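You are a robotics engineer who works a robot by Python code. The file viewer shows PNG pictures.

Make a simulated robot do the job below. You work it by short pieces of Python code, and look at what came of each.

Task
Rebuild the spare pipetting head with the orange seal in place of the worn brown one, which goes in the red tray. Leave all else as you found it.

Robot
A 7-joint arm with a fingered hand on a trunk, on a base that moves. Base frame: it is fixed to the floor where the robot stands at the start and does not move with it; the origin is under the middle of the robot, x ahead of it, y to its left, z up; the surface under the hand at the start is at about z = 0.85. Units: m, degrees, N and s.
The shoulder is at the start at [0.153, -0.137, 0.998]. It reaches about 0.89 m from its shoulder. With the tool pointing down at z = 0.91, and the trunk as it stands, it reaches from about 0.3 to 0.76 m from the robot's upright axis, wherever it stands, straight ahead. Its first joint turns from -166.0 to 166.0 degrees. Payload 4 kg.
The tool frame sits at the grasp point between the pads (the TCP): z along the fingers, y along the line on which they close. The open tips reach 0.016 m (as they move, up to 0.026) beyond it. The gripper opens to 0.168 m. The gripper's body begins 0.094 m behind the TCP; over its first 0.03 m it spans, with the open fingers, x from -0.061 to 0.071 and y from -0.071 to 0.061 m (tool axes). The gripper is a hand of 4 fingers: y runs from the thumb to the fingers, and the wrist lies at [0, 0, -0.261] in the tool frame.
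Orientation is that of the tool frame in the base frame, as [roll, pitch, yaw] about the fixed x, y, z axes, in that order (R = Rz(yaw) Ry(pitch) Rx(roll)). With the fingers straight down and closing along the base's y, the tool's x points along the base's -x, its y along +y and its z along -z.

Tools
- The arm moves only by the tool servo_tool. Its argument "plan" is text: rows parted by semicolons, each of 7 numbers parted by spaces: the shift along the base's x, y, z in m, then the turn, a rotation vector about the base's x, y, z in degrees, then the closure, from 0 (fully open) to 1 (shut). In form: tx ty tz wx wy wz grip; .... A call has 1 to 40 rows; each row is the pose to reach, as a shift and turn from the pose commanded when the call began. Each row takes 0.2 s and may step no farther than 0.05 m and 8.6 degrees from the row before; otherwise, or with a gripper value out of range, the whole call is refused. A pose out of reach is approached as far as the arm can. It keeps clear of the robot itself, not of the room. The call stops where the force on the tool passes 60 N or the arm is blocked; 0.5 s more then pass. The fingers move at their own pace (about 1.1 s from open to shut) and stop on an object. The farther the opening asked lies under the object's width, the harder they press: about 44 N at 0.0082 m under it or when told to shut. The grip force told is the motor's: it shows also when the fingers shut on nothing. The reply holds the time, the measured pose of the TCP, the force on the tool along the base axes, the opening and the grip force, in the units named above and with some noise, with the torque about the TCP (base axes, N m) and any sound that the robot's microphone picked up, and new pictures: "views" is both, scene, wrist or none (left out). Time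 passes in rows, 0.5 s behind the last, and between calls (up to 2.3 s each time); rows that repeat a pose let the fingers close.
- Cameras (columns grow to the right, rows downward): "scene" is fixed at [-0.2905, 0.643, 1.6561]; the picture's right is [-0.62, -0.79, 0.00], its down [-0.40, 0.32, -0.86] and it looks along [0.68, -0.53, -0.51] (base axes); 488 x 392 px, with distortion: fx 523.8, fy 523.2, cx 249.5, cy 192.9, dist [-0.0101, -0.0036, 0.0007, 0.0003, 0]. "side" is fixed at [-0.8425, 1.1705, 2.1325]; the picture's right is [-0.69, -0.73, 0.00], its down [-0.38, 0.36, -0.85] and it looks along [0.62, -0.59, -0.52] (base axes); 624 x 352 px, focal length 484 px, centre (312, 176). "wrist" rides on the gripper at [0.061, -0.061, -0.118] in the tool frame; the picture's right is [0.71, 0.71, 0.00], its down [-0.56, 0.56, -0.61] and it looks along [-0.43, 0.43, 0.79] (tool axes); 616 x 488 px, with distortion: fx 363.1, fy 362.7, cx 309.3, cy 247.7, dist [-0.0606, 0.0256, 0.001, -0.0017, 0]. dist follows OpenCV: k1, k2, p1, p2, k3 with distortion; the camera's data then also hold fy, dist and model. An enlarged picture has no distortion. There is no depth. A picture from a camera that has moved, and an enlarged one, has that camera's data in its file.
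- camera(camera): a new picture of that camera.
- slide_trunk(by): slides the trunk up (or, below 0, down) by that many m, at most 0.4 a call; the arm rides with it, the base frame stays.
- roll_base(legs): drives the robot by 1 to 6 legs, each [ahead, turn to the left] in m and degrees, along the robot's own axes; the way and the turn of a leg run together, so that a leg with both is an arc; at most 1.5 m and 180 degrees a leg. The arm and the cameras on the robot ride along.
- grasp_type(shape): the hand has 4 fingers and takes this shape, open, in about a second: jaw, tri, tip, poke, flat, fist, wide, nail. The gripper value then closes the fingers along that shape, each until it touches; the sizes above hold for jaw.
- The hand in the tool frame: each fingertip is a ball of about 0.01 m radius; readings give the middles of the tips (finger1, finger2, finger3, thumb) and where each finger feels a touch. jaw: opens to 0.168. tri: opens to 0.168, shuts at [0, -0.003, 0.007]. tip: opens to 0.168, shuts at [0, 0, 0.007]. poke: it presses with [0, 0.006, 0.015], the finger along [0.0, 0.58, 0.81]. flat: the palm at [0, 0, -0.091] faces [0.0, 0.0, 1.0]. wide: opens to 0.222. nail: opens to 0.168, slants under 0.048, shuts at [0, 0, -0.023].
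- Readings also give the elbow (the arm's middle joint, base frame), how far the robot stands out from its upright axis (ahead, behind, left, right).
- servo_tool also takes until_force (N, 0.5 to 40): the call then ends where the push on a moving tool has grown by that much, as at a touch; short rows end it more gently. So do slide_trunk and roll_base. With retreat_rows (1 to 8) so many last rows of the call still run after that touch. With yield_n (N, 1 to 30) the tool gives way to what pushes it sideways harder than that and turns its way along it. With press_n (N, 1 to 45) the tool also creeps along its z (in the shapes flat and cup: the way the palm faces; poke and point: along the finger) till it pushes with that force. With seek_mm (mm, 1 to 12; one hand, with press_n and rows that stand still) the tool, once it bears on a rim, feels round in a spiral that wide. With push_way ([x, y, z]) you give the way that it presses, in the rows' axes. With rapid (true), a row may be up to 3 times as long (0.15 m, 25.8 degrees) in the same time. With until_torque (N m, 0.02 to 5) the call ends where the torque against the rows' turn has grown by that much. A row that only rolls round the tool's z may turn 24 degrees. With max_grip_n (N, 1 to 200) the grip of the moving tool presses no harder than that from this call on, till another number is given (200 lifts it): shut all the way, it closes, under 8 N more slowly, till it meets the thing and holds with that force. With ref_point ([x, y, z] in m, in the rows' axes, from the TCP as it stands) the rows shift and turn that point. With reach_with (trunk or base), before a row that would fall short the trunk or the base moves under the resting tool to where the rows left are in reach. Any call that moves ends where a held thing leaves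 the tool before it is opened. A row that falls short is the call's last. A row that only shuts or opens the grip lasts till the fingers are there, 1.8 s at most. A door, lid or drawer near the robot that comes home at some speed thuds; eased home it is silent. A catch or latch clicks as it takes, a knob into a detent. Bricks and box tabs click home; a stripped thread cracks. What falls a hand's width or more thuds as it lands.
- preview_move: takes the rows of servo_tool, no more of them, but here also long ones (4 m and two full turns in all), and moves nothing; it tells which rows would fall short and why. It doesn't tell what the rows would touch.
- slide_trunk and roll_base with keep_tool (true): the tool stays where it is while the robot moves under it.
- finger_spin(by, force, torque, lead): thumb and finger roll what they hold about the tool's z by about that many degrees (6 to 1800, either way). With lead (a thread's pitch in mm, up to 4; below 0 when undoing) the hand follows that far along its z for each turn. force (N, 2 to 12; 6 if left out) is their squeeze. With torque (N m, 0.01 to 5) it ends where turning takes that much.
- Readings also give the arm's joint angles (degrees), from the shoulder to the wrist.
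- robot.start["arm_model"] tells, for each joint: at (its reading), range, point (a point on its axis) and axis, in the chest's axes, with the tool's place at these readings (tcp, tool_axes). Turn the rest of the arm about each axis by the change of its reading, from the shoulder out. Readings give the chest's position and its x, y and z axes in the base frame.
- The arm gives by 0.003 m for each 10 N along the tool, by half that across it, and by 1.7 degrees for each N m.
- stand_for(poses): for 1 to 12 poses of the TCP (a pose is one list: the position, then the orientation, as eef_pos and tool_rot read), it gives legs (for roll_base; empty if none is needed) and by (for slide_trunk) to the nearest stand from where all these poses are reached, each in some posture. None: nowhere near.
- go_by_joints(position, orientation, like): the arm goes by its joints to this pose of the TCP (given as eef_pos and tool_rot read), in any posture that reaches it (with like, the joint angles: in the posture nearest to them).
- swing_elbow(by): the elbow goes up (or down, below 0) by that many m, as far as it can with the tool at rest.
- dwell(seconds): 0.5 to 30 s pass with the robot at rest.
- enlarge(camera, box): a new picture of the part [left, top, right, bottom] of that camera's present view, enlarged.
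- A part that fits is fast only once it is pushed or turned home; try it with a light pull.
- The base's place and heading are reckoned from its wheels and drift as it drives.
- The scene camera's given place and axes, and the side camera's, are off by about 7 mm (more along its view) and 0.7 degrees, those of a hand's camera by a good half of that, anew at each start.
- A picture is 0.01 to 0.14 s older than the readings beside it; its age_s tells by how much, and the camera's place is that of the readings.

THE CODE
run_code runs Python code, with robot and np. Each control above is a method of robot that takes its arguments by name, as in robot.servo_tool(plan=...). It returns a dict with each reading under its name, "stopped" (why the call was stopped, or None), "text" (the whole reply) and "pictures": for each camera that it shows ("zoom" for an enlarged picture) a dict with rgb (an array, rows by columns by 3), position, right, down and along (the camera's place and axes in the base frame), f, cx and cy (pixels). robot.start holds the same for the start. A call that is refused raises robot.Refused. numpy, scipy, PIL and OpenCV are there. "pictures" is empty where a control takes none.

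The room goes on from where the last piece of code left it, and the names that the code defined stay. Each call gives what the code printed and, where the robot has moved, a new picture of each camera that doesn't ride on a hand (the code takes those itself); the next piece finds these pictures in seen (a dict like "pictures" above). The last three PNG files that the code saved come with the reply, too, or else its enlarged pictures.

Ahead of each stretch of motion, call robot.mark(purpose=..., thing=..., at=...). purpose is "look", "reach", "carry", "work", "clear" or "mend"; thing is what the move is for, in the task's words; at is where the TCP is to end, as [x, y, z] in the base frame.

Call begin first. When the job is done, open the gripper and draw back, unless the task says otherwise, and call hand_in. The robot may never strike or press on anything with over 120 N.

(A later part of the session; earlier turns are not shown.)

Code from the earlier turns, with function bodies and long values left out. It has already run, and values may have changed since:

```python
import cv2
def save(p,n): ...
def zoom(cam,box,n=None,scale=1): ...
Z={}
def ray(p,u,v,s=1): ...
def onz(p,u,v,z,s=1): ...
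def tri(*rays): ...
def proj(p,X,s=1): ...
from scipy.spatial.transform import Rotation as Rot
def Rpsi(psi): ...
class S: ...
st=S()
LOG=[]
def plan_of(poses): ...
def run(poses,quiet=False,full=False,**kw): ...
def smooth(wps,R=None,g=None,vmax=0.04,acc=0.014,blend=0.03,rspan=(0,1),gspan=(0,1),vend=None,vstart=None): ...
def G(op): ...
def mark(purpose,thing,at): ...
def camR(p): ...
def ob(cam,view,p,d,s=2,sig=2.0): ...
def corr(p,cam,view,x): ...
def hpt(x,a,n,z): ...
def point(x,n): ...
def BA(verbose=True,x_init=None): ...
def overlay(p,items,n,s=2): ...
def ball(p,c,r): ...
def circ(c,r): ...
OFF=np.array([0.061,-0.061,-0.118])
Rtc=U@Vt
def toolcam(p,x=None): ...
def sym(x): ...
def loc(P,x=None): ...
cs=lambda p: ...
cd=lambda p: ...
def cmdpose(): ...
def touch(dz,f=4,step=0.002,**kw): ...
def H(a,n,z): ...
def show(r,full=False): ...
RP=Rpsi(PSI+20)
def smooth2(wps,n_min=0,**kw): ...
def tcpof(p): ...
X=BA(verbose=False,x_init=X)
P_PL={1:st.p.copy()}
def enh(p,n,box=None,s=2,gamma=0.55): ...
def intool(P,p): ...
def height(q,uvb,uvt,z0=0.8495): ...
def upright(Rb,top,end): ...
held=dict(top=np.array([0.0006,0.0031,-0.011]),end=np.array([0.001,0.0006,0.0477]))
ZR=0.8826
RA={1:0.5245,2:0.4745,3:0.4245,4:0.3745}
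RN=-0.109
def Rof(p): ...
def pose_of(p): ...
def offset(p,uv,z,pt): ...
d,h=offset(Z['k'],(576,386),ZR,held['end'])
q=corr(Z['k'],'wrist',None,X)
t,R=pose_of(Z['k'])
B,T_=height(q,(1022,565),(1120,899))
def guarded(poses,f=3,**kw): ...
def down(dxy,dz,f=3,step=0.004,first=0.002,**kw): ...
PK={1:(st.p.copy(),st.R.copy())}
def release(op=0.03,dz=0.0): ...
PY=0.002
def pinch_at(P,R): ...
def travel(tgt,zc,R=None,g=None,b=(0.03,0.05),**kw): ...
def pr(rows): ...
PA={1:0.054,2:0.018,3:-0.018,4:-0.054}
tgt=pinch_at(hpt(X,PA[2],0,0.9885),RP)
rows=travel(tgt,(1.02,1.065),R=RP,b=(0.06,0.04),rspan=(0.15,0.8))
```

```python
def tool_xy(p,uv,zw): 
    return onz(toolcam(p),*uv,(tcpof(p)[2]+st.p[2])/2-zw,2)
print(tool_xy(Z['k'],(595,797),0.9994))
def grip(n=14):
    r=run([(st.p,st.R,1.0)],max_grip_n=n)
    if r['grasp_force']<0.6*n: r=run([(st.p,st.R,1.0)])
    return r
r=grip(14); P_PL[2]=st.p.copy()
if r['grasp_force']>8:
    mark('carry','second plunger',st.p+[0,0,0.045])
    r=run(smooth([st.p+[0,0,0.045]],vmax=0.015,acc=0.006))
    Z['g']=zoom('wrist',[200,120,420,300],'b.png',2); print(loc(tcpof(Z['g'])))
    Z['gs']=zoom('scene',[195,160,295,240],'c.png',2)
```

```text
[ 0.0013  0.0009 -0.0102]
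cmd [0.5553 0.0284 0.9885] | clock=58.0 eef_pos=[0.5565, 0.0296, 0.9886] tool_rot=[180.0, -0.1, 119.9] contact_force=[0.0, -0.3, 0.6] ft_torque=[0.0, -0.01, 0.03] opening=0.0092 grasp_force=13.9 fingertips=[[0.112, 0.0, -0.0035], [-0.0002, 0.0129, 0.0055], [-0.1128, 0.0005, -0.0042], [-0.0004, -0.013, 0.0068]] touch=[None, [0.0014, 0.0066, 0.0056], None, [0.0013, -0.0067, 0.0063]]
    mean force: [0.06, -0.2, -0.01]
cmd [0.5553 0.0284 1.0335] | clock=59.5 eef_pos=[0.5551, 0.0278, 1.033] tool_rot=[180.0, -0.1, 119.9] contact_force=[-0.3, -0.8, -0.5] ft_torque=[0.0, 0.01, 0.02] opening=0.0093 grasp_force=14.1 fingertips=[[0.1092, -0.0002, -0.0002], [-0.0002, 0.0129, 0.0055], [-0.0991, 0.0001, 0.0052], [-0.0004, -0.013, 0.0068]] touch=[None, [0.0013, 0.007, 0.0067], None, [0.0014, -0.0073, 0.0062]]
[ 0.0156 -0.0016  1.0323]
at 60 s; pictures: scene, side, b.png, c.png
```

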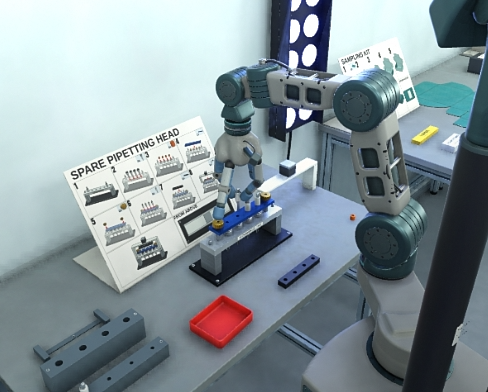

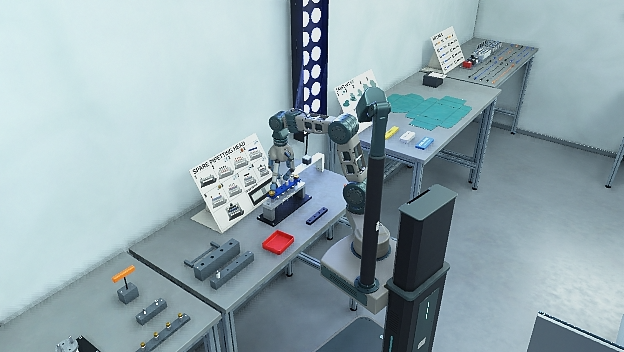

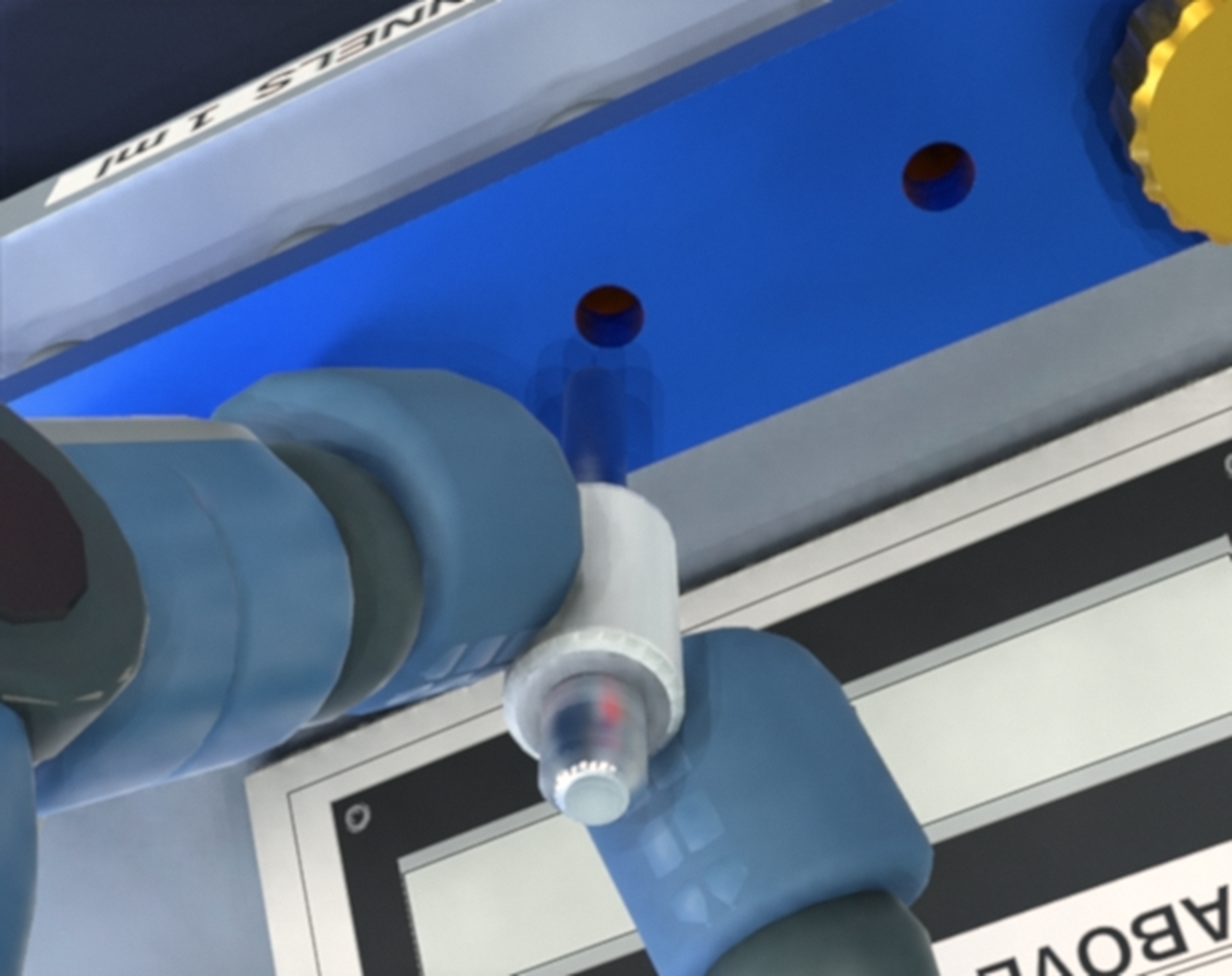

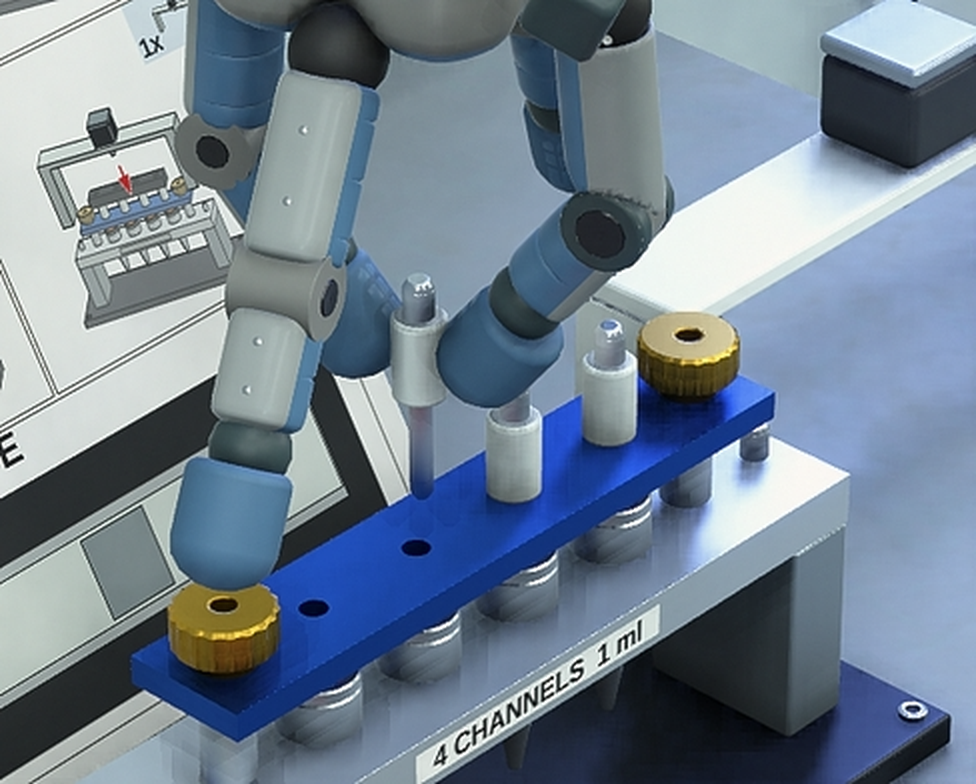

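```python
PY=0.0003
def held_from(p,top_uv,end_uv,ztop=-0.0109):
    q=toolcam(p); return dict(top=onz(q,*top_uv,ztop,2),end=onz(q,*end_uv,ztop+0.0587,2))
held=held_from(Z['g'],(593,799),(594,399)); print(held)
def to_rack(i,name):
    tgt=hpt(X,RA[i]+0.0005,RN-0.0005,ZR+0.003+0.006)-RP@held['end']
    mark('carry',name,tgt-[0,0,0.036])
    rows=smooth([st.p+[0,0,0.02],np.r_[tgt[:2],1.03],tgt],R=RP,blend=[0.016,0.05],vend=0.006)
    r=run(rows)
    Z['k']=zoom('wrist',[200,120,420,300],'a.png',2); print(loc(tcpof(Z['k'])),loc(st.p))
    return r
def dark_hole(p,guess,rad=70,thr=0.55):
    """centre of the dark blob near guess (2x picture coordinates)"""
    g=cv2.GaussianBlur(p['rgb'].astype(np.float32).sum(2),(0,0),1.0); u,v=int(guess[0]/2),int(guess[1]/2); r_=rad//2
    w=g[v-r_:v+r_,u-r_:u+r_]; lo=w.min(); bg=np.median(w); m=(w<lo+thr*(bg-lo)).astype(np.uint8)
    cnt=max(cv2.findContours(m,cv2.RETR_EXTERNAL,cv2.CHAIN_APPROX_NONE)[0],key=cv2.contourArea)
    (x,y),ax,an=cv2.fitEllipse(cv2.convexHull(cnt)); return ((x+u-r_)*2+0.5,(y+v-r_)*2+0.5),np.array(ax)*2
r=to_rack(2,'second plunger')
q=corr(Z['k'],'wrist',None,X); gs=proj(q,hpt(X,RA[2],RN,ZR),2)[0]; uv,ax=dark_hole(Z['k'],gs,thr=0.65); print(gs,uv,ax)
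d,h=offset(Z['k'],uv,ZR,held['end']); print(d,loc(h))
```

```text
{'top': array([ 0.0015,  0.0005, -0.0109]), 'end': array([0.0014, 0.0002, 0.0478])}
cmd [0.3697 0.4592 0.9394] | clock=63.7 eef_pos=[0.372, 0.4585, 0.9381] tool_rot=[180.0, 0.0, 119.9] contact_force=[0.1, 0.7, -0.2] ft_torque=[-0.02, 0.0, -0.01] opening=0.0093 grasp_force=13.8 fingertips=[[0.1092, -0.0002, -0.0002], [-0.0002, 0.0129, 0.0055], [-0.0991, 0.0001, 0.0052], [-0.0004, -0.013, 0.0068]] touch=[None, [0.0013, 0.0065, 0.006], None, [0.0002, -0.0074, 0.0064]]
[ 0.4723 -0.1085  0.9391] [ 0.4736 -0.1092  0.9394]
[604.293  354.5367] (597.9768676757812, 341.1261672973633) [65.6475 74.1451]
[-0.0016  0.0008 -0.0086] [ 0.4746 -0.1106  0.8826]
at 64 s; pictures: scene, side, a.png
```

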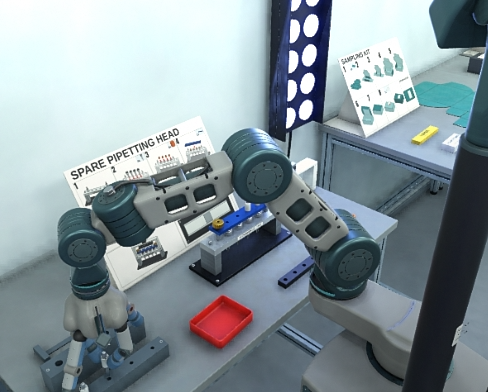

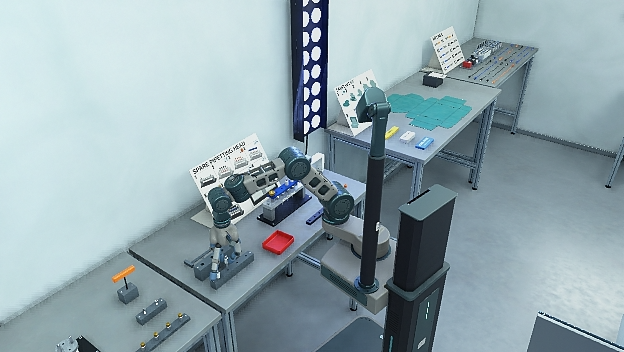

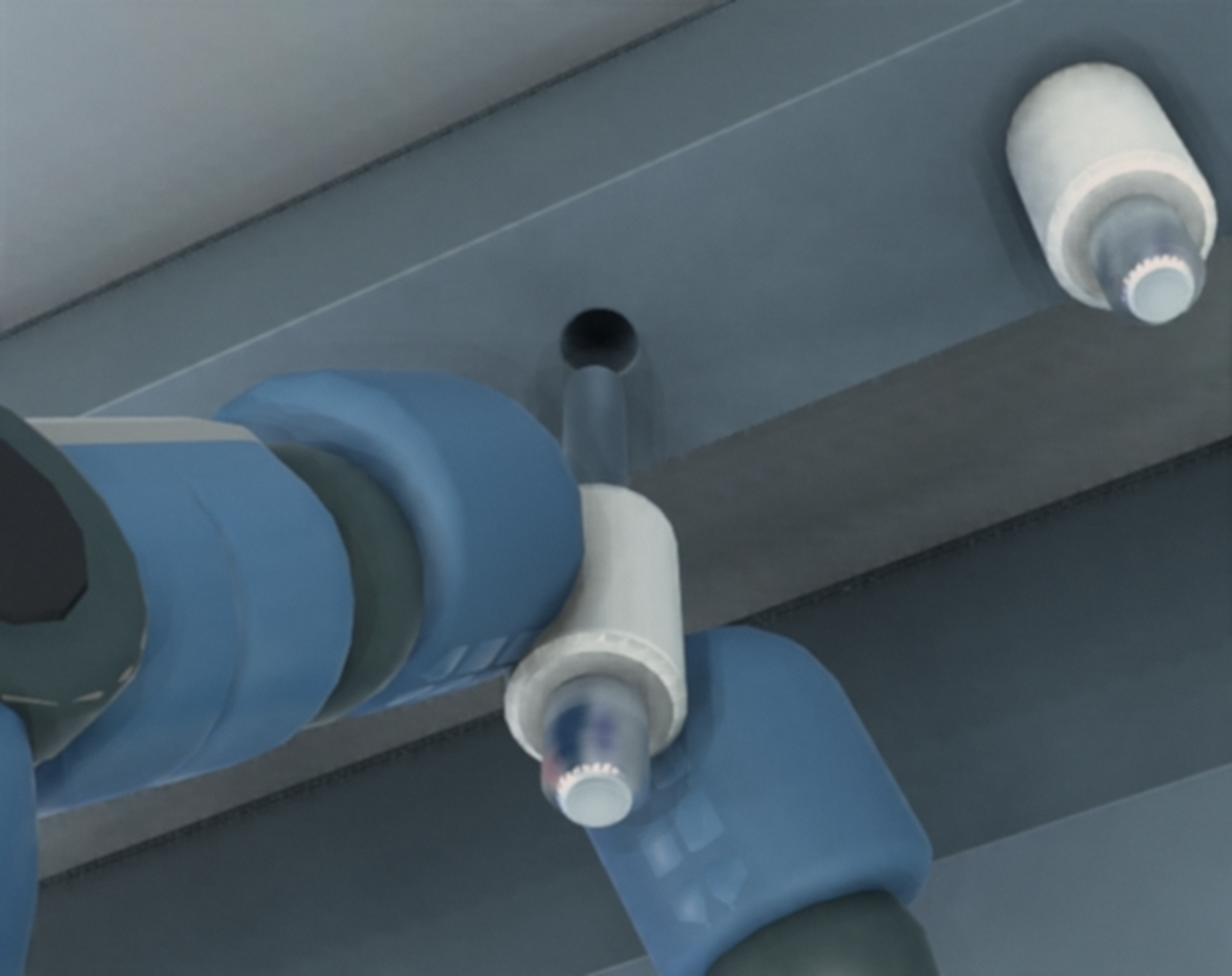

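```python
def seat_and_next(i,name,dxy,nxt,nname):
    r=down(dxy,0.038)
    ok=st.p[2]<0.9055
    if not ok:
        Z['k']=zoom('wrist',[200,120,420,300],'a.png',2); print('NOT SEATED'); return False
    PK[i]=(st.p.copy(),st.R.copy())
    mark('clear',name,st.p+[0,0,0.06]); release(0.032)
    if nxt:
        tgt=pinch_at(hpt(X,PA[nxt]+0.0005,0,0.9885),RP)
        mark('reach',nname,tgt)
        r=run(travel(tgt,(1.02,1.07),R=RP,b=(0.06,0.04),vend=0.006))
        Z['k']=zoom('wrist',[200,120,420,300],'a.png',2); print(loc(tcpof(Z['k'])),loc(st.p))
    return True
seat_and_next(2,'second plunger',d[:2]*0.7,3,'third plunger')
```

```text
cmd [0.3686 0.4598 0.9048] | clock=66.4 eef_pos=[0.3689, 0.4601, 0.9039] tool_rot=[180.0, -0.1, 119.9] contact_force=[0.0, -0.7, 1.6] ft_torque=[0.03, 0.0, 0.01] opening=0.0095 grasp_force=13.3 fingertips=[[0.1092, -0.0002, -0.0002], [-0.0002, 0.0129, 0.0055], [-0.0991, 0.0001, 0.0052], [-0.0004, -0.013, 0.0068]] touch=[None, [0.0003, 0.0077, 0.0059], None, [0.0014, -0.0073, 0.0067]]
    stopped in row 10: the force on the tool changed by as much as was asked; the commanded pose now lies on the row's line, as far along as the tool got
cmd [0.3686 0.4598 0.9048] | clock=67.8 eef_pos=[0.3689, 0.4603, 0.9034] tool_rot=[180.0, -0.1, 119.9] contact_force=[-0.1, 0.9, -0.4] ft_torque=[0.0, 0.02, -0.03] opening=0.0336 grasp_force=0.1 fingertips=[[0.1234, 0.0001, -0.012], [-0.0003, 0.0259, 0.0065], [-0.1221, 0.0006, -0.0122], [0.0002, -0.0261, 0.0062]]
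    mean force: [-0.1, -0.09, 0.82]
cmd [ 0.563  -0.0057  0.9885] | clock=72.7 eef_pos=[0.5641, -0.0061, 0.9891] tool_rot=[180.0, -0.1, 119.9] contact_force=[0.5, 0.6, 0.1] ft_torque=[0.03, 0.01, -0.01] opening=0.0336 grasp_force=0.1 fingertips=[[0.1235, 0.0003, -0.0134], [-0.0003, 0.0259, 0.0065], [-0.124, -0.0001, -0.013], [0.0002, -0.0261, 0.0062]]
[-0.0179  0.0012  0.9875] [-0.0179 -0.0002  0.9885]
at 73 s; pictures: scene, side, a.png
```

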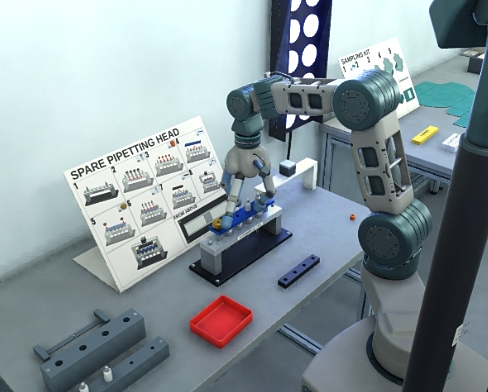

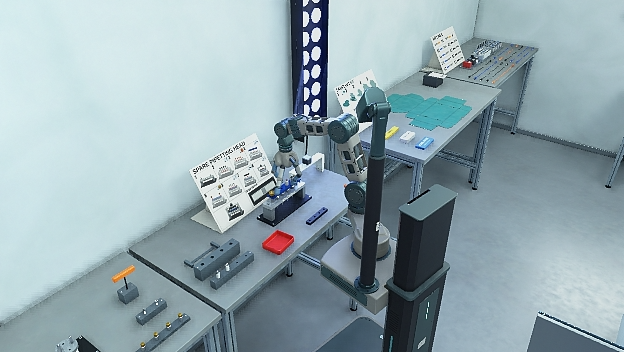

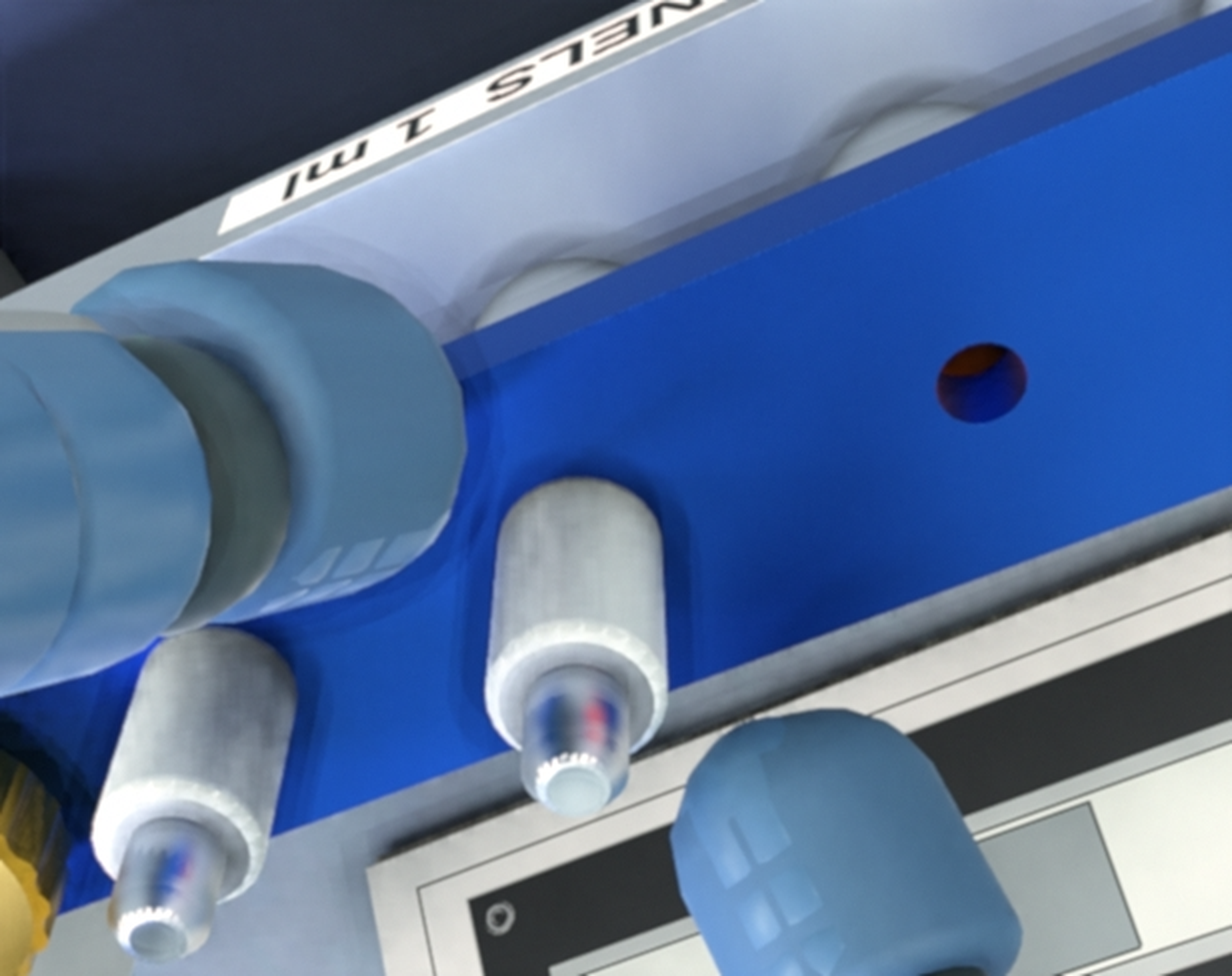

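```python
print(tool_xy(Z['k'],(576,790),0.9994))
def pull_and_rack(i,name):
    global held
    r=grip(14); P_PL[i]=st.p.copy()
    if r['grasp_force']<8: return
    tp=np.mean([r['touch'][1],r['touch'][3]],0); print('pinch centre',tp)
    held=dict(top=np.array([tp[0],tp[1],-0.011]),end=np.array([tp[0],tp[1],0.0477]))
    tgt=hpt(X,RA[i]+0.0005,RN-0.001,ZR+0.003+0.006)-RP@held['end']
    mark('carry',name,tgt-[0,0,0.036])
    rows=smooth([st.p+[0,0,0.078],np.r_[tgt[:2],1.03],tgt],R=RP,blend=[0.022,0.05],vend=0.006,vstart=0.005); pr(rows[:8])
    r=run(rows)
    Z['k']=zoom('wrist',[200,120,420,300],'a.png',2); print(loc(tcpof(Z['k'])),loc(st.p))
    q=corr(Z['k'],'wrist',None,X); gs=proj(q,hpt(X,RA[i],RN-0.001,ZR),2)[0]; uv,ax=dark_hole(Z['k'],gs,thr=0.65); print(gs,uv,ax)
    return uv
uv=pull_and_rack(3,'third plunger')
```

```text
[ 0.0015 -0.0012 -0.0114]
cmd [ 0.563  -0.0057  0.9885] | clock=74.5 eef_pos=[0.5641, -0.0061, 0.9888] tool_rot=[-179.9, -0.1, 119.9] contact_force=[-0.8, 0.2, -0.1] ft_torque=[-0.01, 0.04, -0.04] opening=0.0099 grasp_force=13.9 fingertips=[[0.1129, 0.0001, -0.0041], [0.0002, 0.0128, 0.0062], [-0.113, -0.0001, -0.0037], [-0.0001, -0.0125, 0.0055]] touch=[None, [0.0016, 0.0072, 0.0058], None, [0.0009, -0.0065, 0.0059]]
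    mean force: [-0.31, 0.0, 0.1]
pinch centre [0.0013 0.0004 0.0058]
(-0.018 -0.000 0.991) (-0.018 -0.000 0.999) (-0.018 -0.000 1.011) (-0.018 -0.000 1.027) (-0.018 -0.000 1.049) (-0.001 -0.004 1.065) (0.028 -0.012 1.063) (0.062 -0.020 1.060)
cmd [0.3778 0.4099 0.9393] | clock=79.5 eef_pos=[0.3791, 0.4101, 0.9382] tool_rot=[180.0, -0.1, 119.9] contact_force=[-0.3, 0.0, -1.1] ft_torque=[-0.03, 0.01, -0.02] opening=0.0102 grasp_force=13.5 fingertips=[[0.0977, 0.0001, 0.0062], [0.0002, 0.0128, 0.0062], [-0.0971, -0.0005, 0.0049], [-0.0001, -0.0125, 0.0055]] touch=[None, [0.0014, 0.0068, 0.0065], None, [0.0011, -0.0069, 0.0066]]
[ 0.4241 -0.1085  0.9391] [ 0.4237 -0.1099  0.9393]
[580.6909 356.9567] (592.877799987793, 344.8409614562988) [65.8006 72.7528]
at 80 s; pictures: scene, side, a.png
```

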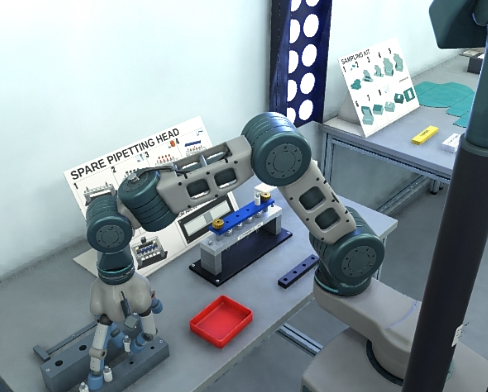

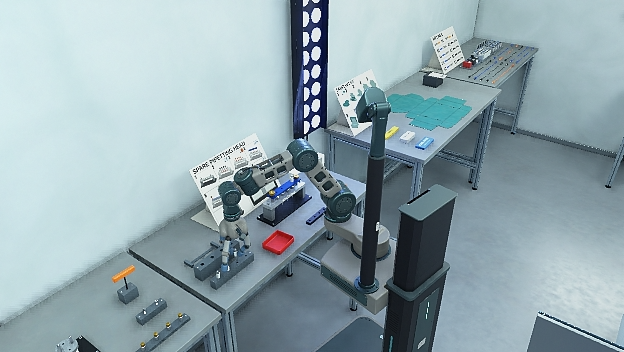

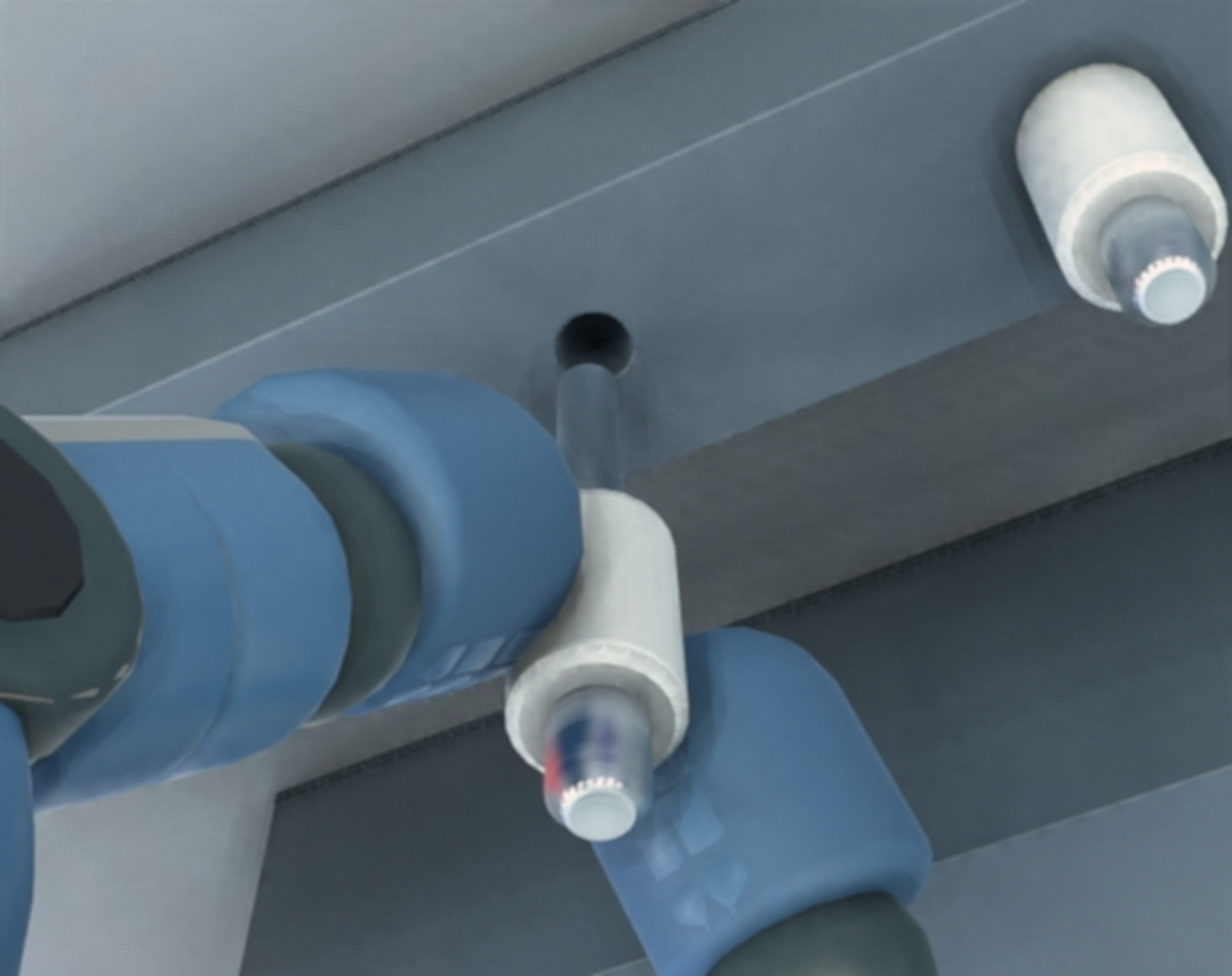

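```python
held=held_from(Z['k'],(600,815),(588,395),-0.0112); print(held)
d,h=offset(Z['k'],(594,347),ZR,held['end']); print(d,loc(h))
seat_and_next(3,'third plunger',d[:2]*0.8,4,'right plunger')
```

```text
{'top': array([ 0.0009,  0.0018, -0.0112]), 'end': array([ 0.0014, -0.0006,  0.0475])}
[-0.0004  0.0007 -0.0087] [ 0.4262 -0.1104  0.8826]
cmd [0.3772 0.4102 0.9027] | clock=82.3 eef_pos=[0.378, 0.4107, 0.9034] tool_rot=[180.0, -0.1, 119.9] contact_force=[0.5, -0.7, 1.0] ft_torque=[0.02, 0.02, -0.01] opening=0.0102 grasp_force=13.7 fingertips=[[0.0977, 0.0001, 0.0062], [0.0002, 0.0128, 0.0062], [-0.0971, -0.0005, 0.0049], [0.0001, -0.0141, 0.0065]] touch=[None, [0.001, 0.006, 0.0065], None, [0.0016, -0.0066, 0.0059]]
    stopped in row 10: the force on the tool changed by as much as was asked; the commanded pose now lies on the row's line, as far along as the tool got
cmd [0.3772 0.4102 0.9027] | clock=83.8 eef_pos=[0.378, 0.4109, 0.9031] tool_rot=[180.0, -0.1, 119.9] contact_force=[-0.3, -0.3, 0.1] ft_torque=[0.01, 0.03, -0.01] opening=0.0321 grasp_force=0.0 fingertips=[[0.123, 0.0001, -0.0122], [0.0, 0.0261, 0.0072], [-0.123, -0.0002, -0.0124], [0.0003, -0.0253, 0.0069]]
    mean force: [-0.25, -0.27, 0.58]
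cmd [ 0.5693 -0.0412  0.9885] | clock=88.3 eef_pos=[0.5702, -0.0419, 0.9896] tool_rot=[-179.9, -0.1, 119.9] contact_force=[-0.1, -0.4, 0.0] ft_torque=[-0.04, -0.01, -0.02] opening=0.0321 grasp_force=0.0 fingertips=[[0.1234, 0.0003, -0.0128], [0.0, 0.0261, 0.0072], [-0.1242, -0.0005, -0.0126], [0.0003, -0.0253, 0.0069]]
[-0.0545  0.0015  0.9889] [-0.0539 -0.0002  0.9885]
at 88 s; pictures: scene, side, a.png
```

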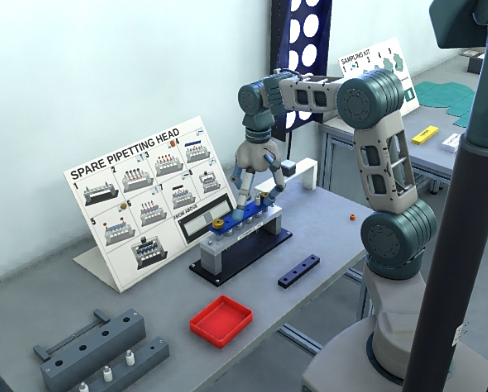

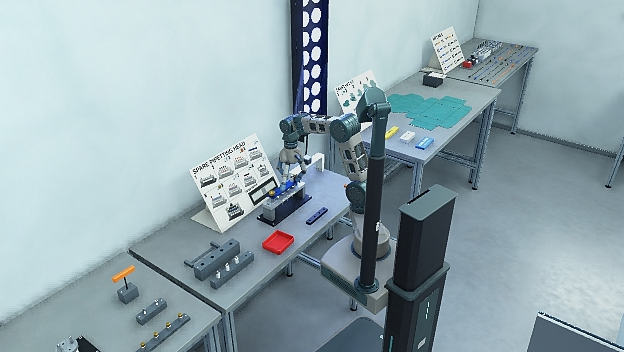

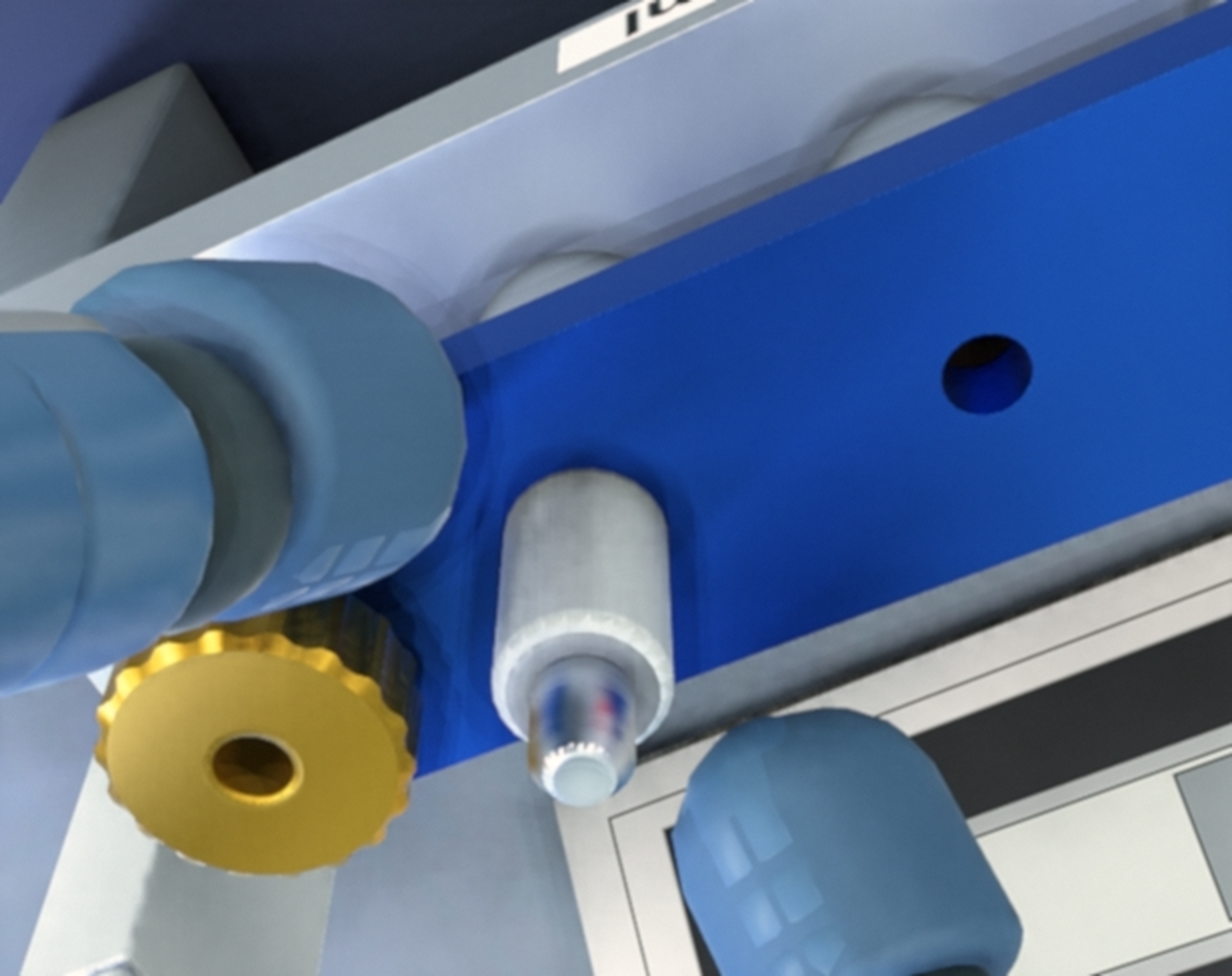

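```python
t=tool_xy(Z['k'],(582,780),0.9994); print(t)
def grip(n=14,shift=None):
    p=st.p if shift is None else st.p+st.R@np.array([shift[0],shift[1],0])
    rows=[(p,st.R,st.g)] if shift is not None else []
    r=run(rows+[(p,st.R,1.0)],max_grip_n=n)
    if r['grasp_force']<0.6*n: r=run([(st.p,st.R,1.0)])
    return r
def pull_and_rack(i,name,shift=None):
    global held
    r=grip(14,shift); P_PL[i]=st.p.copy()
    if r['grasp_force']<8: return
    tp=np.mean([r['touch'][1],r['touch'][3]],0); print('pinch centre',tp)
    held=dict(top=np.array([tp[0],tp[1],-0.011]),end=np.array([tp[0],tp[1],0.0477]))
    tgt=hpt(X,RA[i]+0.001,RN-0.0015,ZR+0.003+0.006)-RP@held['end']
    mark('carry',name,tgt-[0,0,0.036])
    rows=smooth([st.p+[0,0,0.078],np.r_[tgt[:2],1.03],tgt],R=RP,blend=[0.022,0.05],vend=0.006,vstart=0.005)
    r=run(rows)
    Z['k']=zoom('wrist',[200,120,420,300],'a.png',2); print(loc(tcpof(Z['k'])),loc(st.p))
pull_and_rack(4,'right plunger',(t[0]-0.0005,t[1]))
```

```text
[ 0.002  -0.0012 -0.0107]
cmd [ 0.5675 -0.0404  0.9885] | clock=90.0 eef_pos=[0.569, -0.0403, 0.9886] tool_rot=[180.0, -0.1, 119.9] contact_force=[-0.9, 0.0, -0.2] ft_torque=[-0.02, -0.01, 0.01] opening=0.0112 grasp_force=14.4 fingertips=[[0.1139, 0.0004, -0.0042], [0.0005, 0.0128, 0.0058], [-0.1151, -0.0003, -0.0032], [-0.0007, -0.0131, 0.0062]] touch=[None, [0.0012, 0.006, 0.006], None, [-0.0009, -0.0067, 0.0065]]
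pinch centre [ 0.0001 -0.0004  0.0063]
cmd [0.386  0.3624 0.9393] | clock=95.0 eef_pos=[0.387, 0.3621, 0.9389] tool_rot=[180.0, -0.1, 119.9] contact_force=[0.5, 0.2, 0.3] ft_torque=[0.03, 0.01, -0.01] opening=0.0113 grasp_force=13.6 fingertips=[[0.0972, 0.0009, 0.0046], [0.0005, 0.0128, 0.0058], [-0.097, -0.0003, 0.0049], [-0.0007, -0.0131, 0.0062]] touch=[None, [0.0013, 0.0072, 0.0059], None, [-0.0009, -0.0067, 0.0059]]
[ 0.3743 -0.11    0.9406] [ 0.3755 -0.1101  0.9393]
at 95 s; pictures: scene, side, a.png
```

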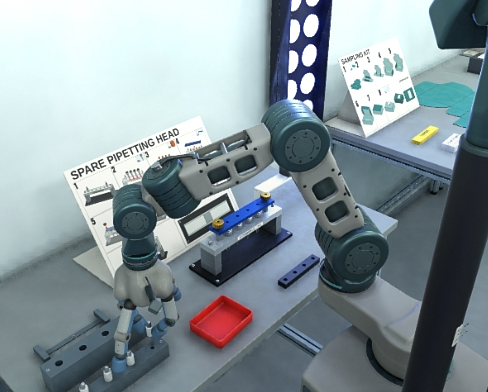

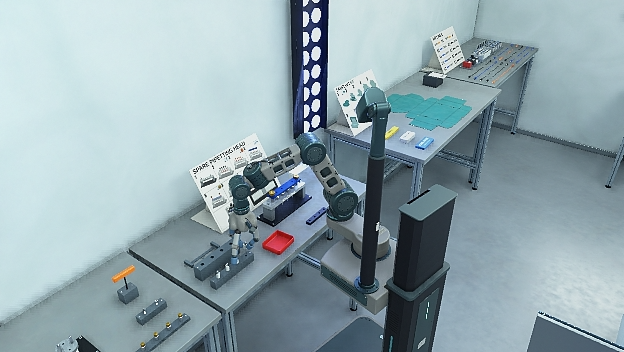

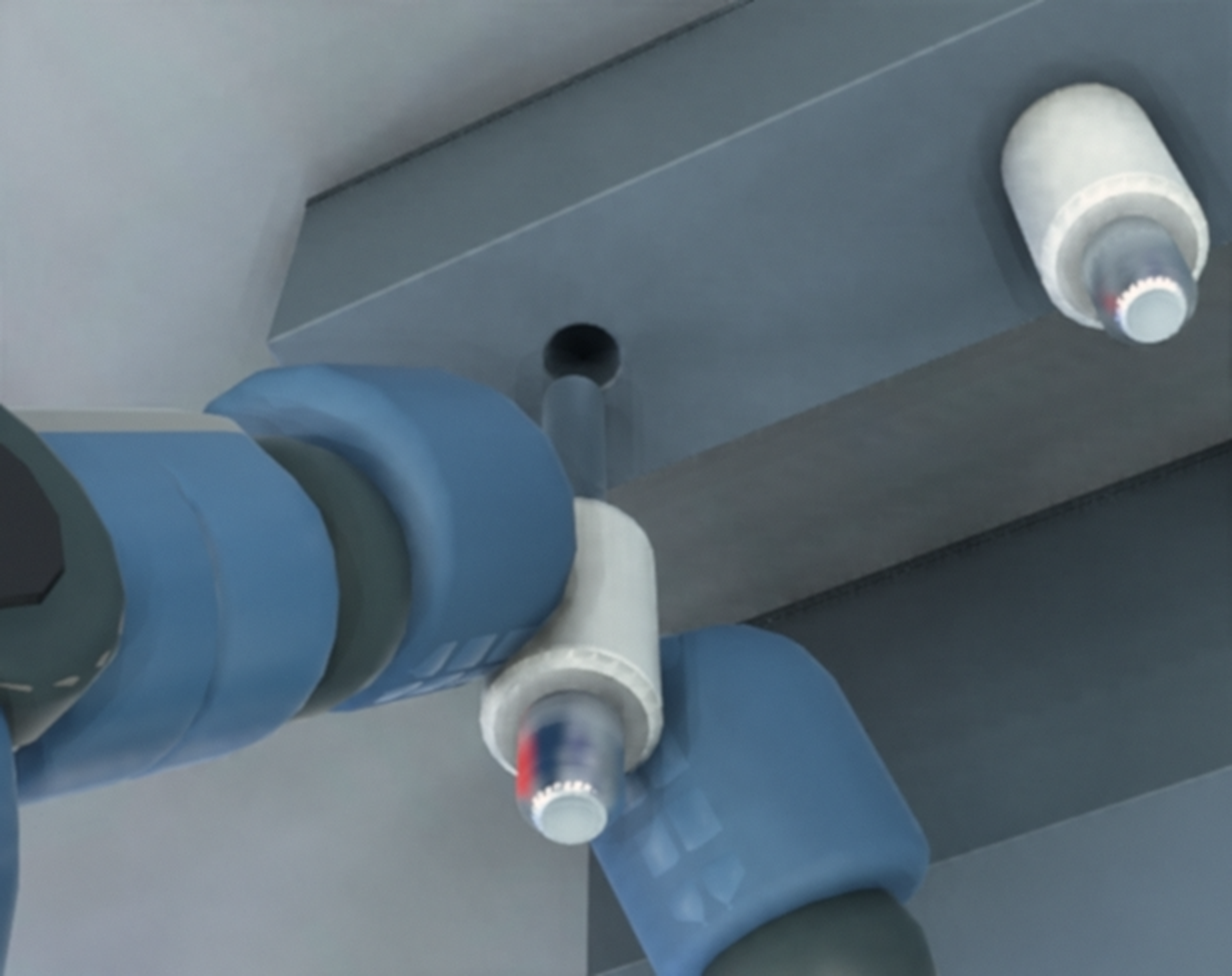

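```python
def zbest(p):
    return (tcpof(p)[2]+st.p[2]+LOG[-1]['eef_pos'][2])/3
def offset(p,uv,z,pt):
    q=corr(p,'wrist',None,X); t,R=pose_of(p); h=onz(q,*uv,z+t[2]-zbest(p),2); return h-(t+R@pt),h
def tool_xy(p,uv,zw): return onz(toolcam(p),*uv,zbest(p)-zw,2)
held=held_from(Z['k'],(571,818),(574,407),-0.011); print(held)
d,h=offset(Z['k'],(582,357),ZR,held['end']); print(d,loc(h))
if seat_and_next(4,'right plunger',d[:2]*0.8,None,None):
    tgt=pinch_at(hpt(X,0.0841+0.001,-0.001,0.986),RP)
    mark('reach','left thumb nut',tgt)
    rows=travel(tgt,(1.01,1.055),R=RP,g=G(0.046),b=(0.06,0.035),vend=0.006,gspan=(0.15,0.5)); pr(rows)
    r=run(rows)
    Z['k']=zoom('wrist',[200,120,420,300],'a.png',2); print(loc(tcpof(Z['k'])),loc(st.p))
    zoom('scene',[180,175,280,255],'c.png',2);
```

```text
{'top': array([-0.0009,  0.0006, -0.011 ]), 'end': array([-0.0006, -0.0006,  0.0477])}
[-0.0003  0.0008 -0.0093] [ 0.3748 -0.1105  0.8835]
cmd [0.3858 0.363  0.9033] | clock=97.8 eef_pos=[0.3863, 0.3629, 0.9033] tool_rot=[180.0, -0.1, 119.9] contact_force=[0.2, -0.2, 1.1] ft_torque=[0.04, 0.04, 0.01] opening=0.0113 grasp_force=13.9 fingertips=[[0.0972, 0.0009, 0.0046], [0.0005, 0.0128, 0.0058], [-0.097, -0.0003, 0.0049], [-0.0007, -0.0131, 0.0062]] touch=[None, [0.0011, 0.0063, 0.006], None, [-0.0009, -0.0081, 0.006]]
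    stopped in row 10: the force on the tool changed by as much as was asked; the commanded pose now lies on the row's line, as far along as the tool got
cmd [0.3858 0.363  0.9033] | clock=99.1 eef_pos=[0.3864, 0.363, 0.903] tool_rot=[180.0, -0.1, 119.9] contact_force=[-0.2, 0.4, -0.1] ft_torque=[0.01, -0.01, 0.02] opening=0.0338 grasp_force=0.1 fingertips=[[0.1234, 0.0007, -0.0106], [0.0, 0.0265, 0.0067], [-0.1198, 0.0003, -0.0093], [0.0002, -0.026, 0.0062]]
    mean force: [-0.1, -0.21, 0.68]
(0.376 -0.110 0.910) (0.376 -0.110 0.930) (0.376 -0.110 0.961) (0.363 -0.105 0.996) (0.333 -0.094 1.016) (0.299 -0.081 1.022) (0.264 -0.068 1.027) (0.229 -0.055 1.033) (0.194 -0.042 1.038) (0.159 -0.029 1.044) (0.127 -0.017 1.049) (0.099 -0.007 1.049) (0.086 -0.002 1.030) (0.085 -0.001 1.011) (0.085 -0.001 0.998) (0.085 -0.001 0.989) (0.085 -0.001 0.986)
cmd [0.5441 0.0951 0.986 ] | clock=102.9 eef_pos=[0.5437, 0.0946, 0.9861] tool_rot=[-179.9, -0.1, 119.9] contact_force=[0.0, -1.4, 0.4] ft_torque=[0.01, -0.02, -0.03] opening=0.0442 grasp_force=0.1 fingertips=[[0.1232, -0.0004, -0.0121], [-0.0007, 0.0323, 0.0074], [-0.124, 0.0, -0.0132], [-0.0002, -0.0322, 0.0068]]
[ 0.0853 -0.001   0.985 ] [ 0.0847 -0.0012  0.986 ]
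at 103 s; pictures: scene, side, a.png, c.png
```

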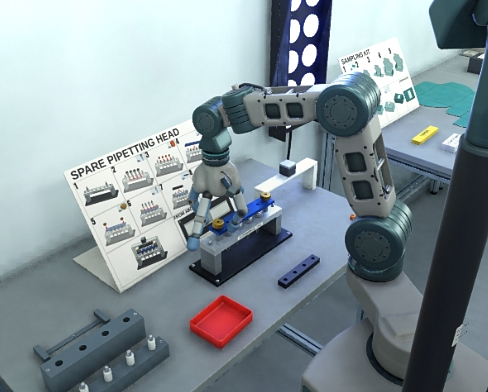

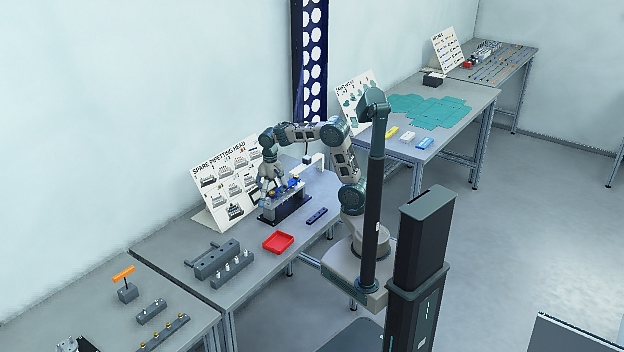

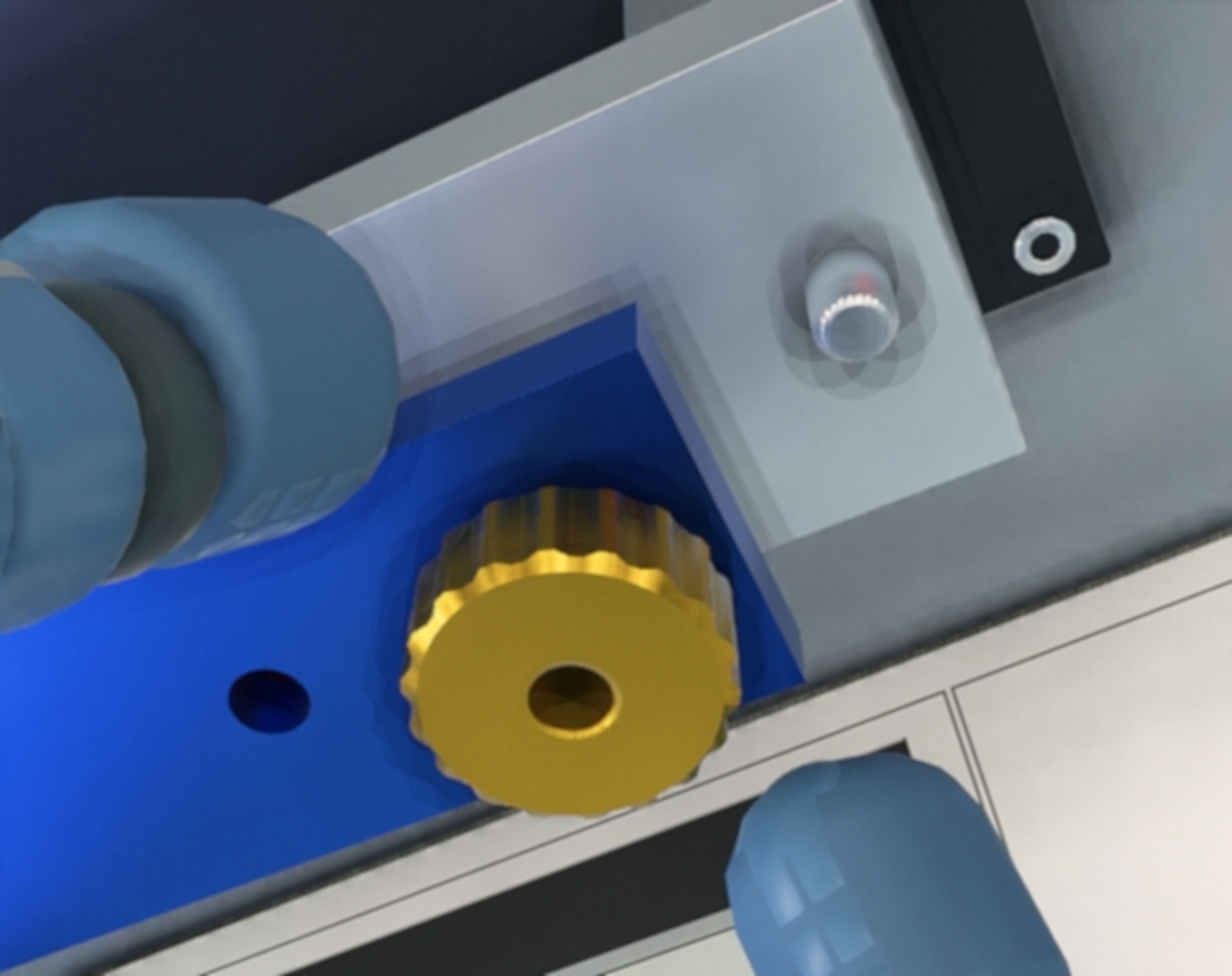

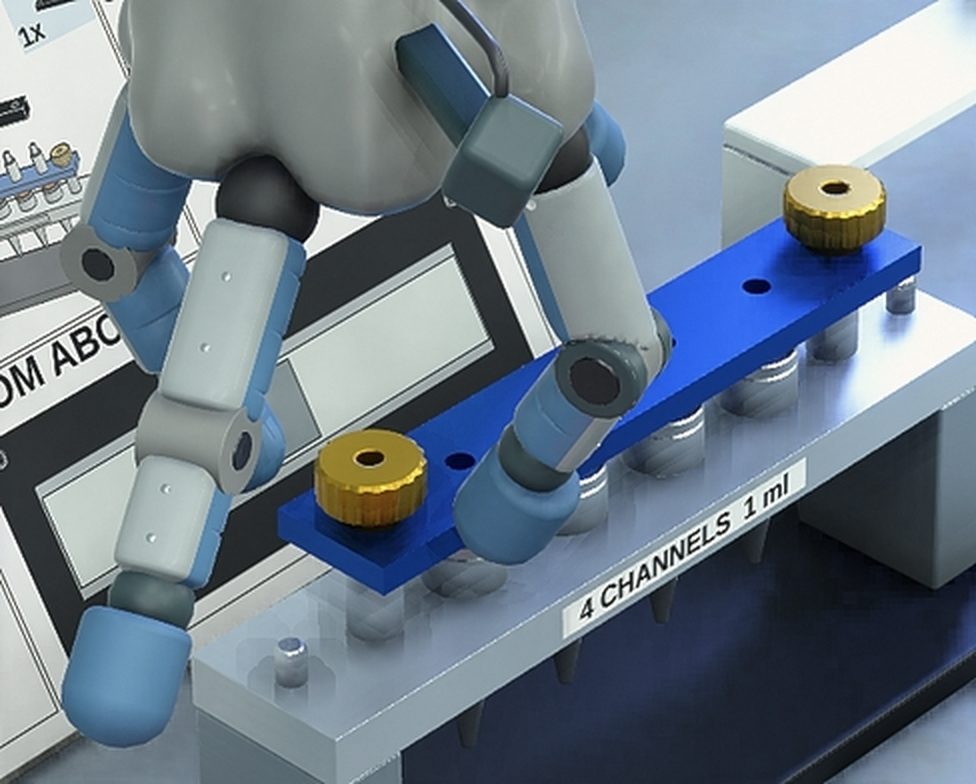

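```python
print(tool_xy(Z['k'],(573,700),0.9832))
Z['n0']=Z['k']
P_NUT={1:st.p.copy()}
t0=cmdpose()
mark('work','left thumb nut',st.p+[0,0,0.005])
r=robot.finger_spin(by=-720,lead=-1.0,force=8); print(r['text']); LOG.append(r)
Z['k']=zoom('wrist',[200,120,420,300],'a.png',2); print(loc(tcpof(Z['k'])),loc(st.p))
Z['ns']=zoom('scene',[180,175,280,255],'c.png',2)
```

```text
[-0.0007  0.0003  0.0025]
clock: 118.4
eef_pos: [0.5409, 0.075, 0.9854]
tool_rot: [179.9, -0.6, -91.8]
contact_force: [-0.4, -3.3, -0.8]
ft_torque: [-0.03, 0.03, -0.02]
opening: 0.0041
grasp_force: 17.3
shape: tip
fingertips: [[0.1116, -0.0007, -0.0036], [0.0005, 0.0046, 0.0045], [-0.1124, 0.0003, -0.0034], [0.0001, -0.0079, 0.0036]]
joint angles: [33.1, -59.8, 15.0, 96.4, 1.6, 68.9, -153.0]
elbow: [0.2896, -0.0431, 1.3178]
trunk travel left (down, up): [-0.559, 0.031]
robot x, y, heading: [-0.0024, -0.0, 0.2]
stands out: [0.624, 0.255, 0.267, 0.267]
chest position: [-0.001, 0.0001, 1.0746]
chest axes: [[1.0, -0.0004, 0.0], [0.0004, 1.0, 0.0003], [0.0, -0.0003, 1.0]]
fingers rolled: -151.0
strokes: 3
stopped: the grip shut on nothing
[-0.0433  0.1193  0.987 ] [ 0.0847 -0.0012  0.986 ]
at 118 s; pictures: scene, side, a.png, c.png
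```

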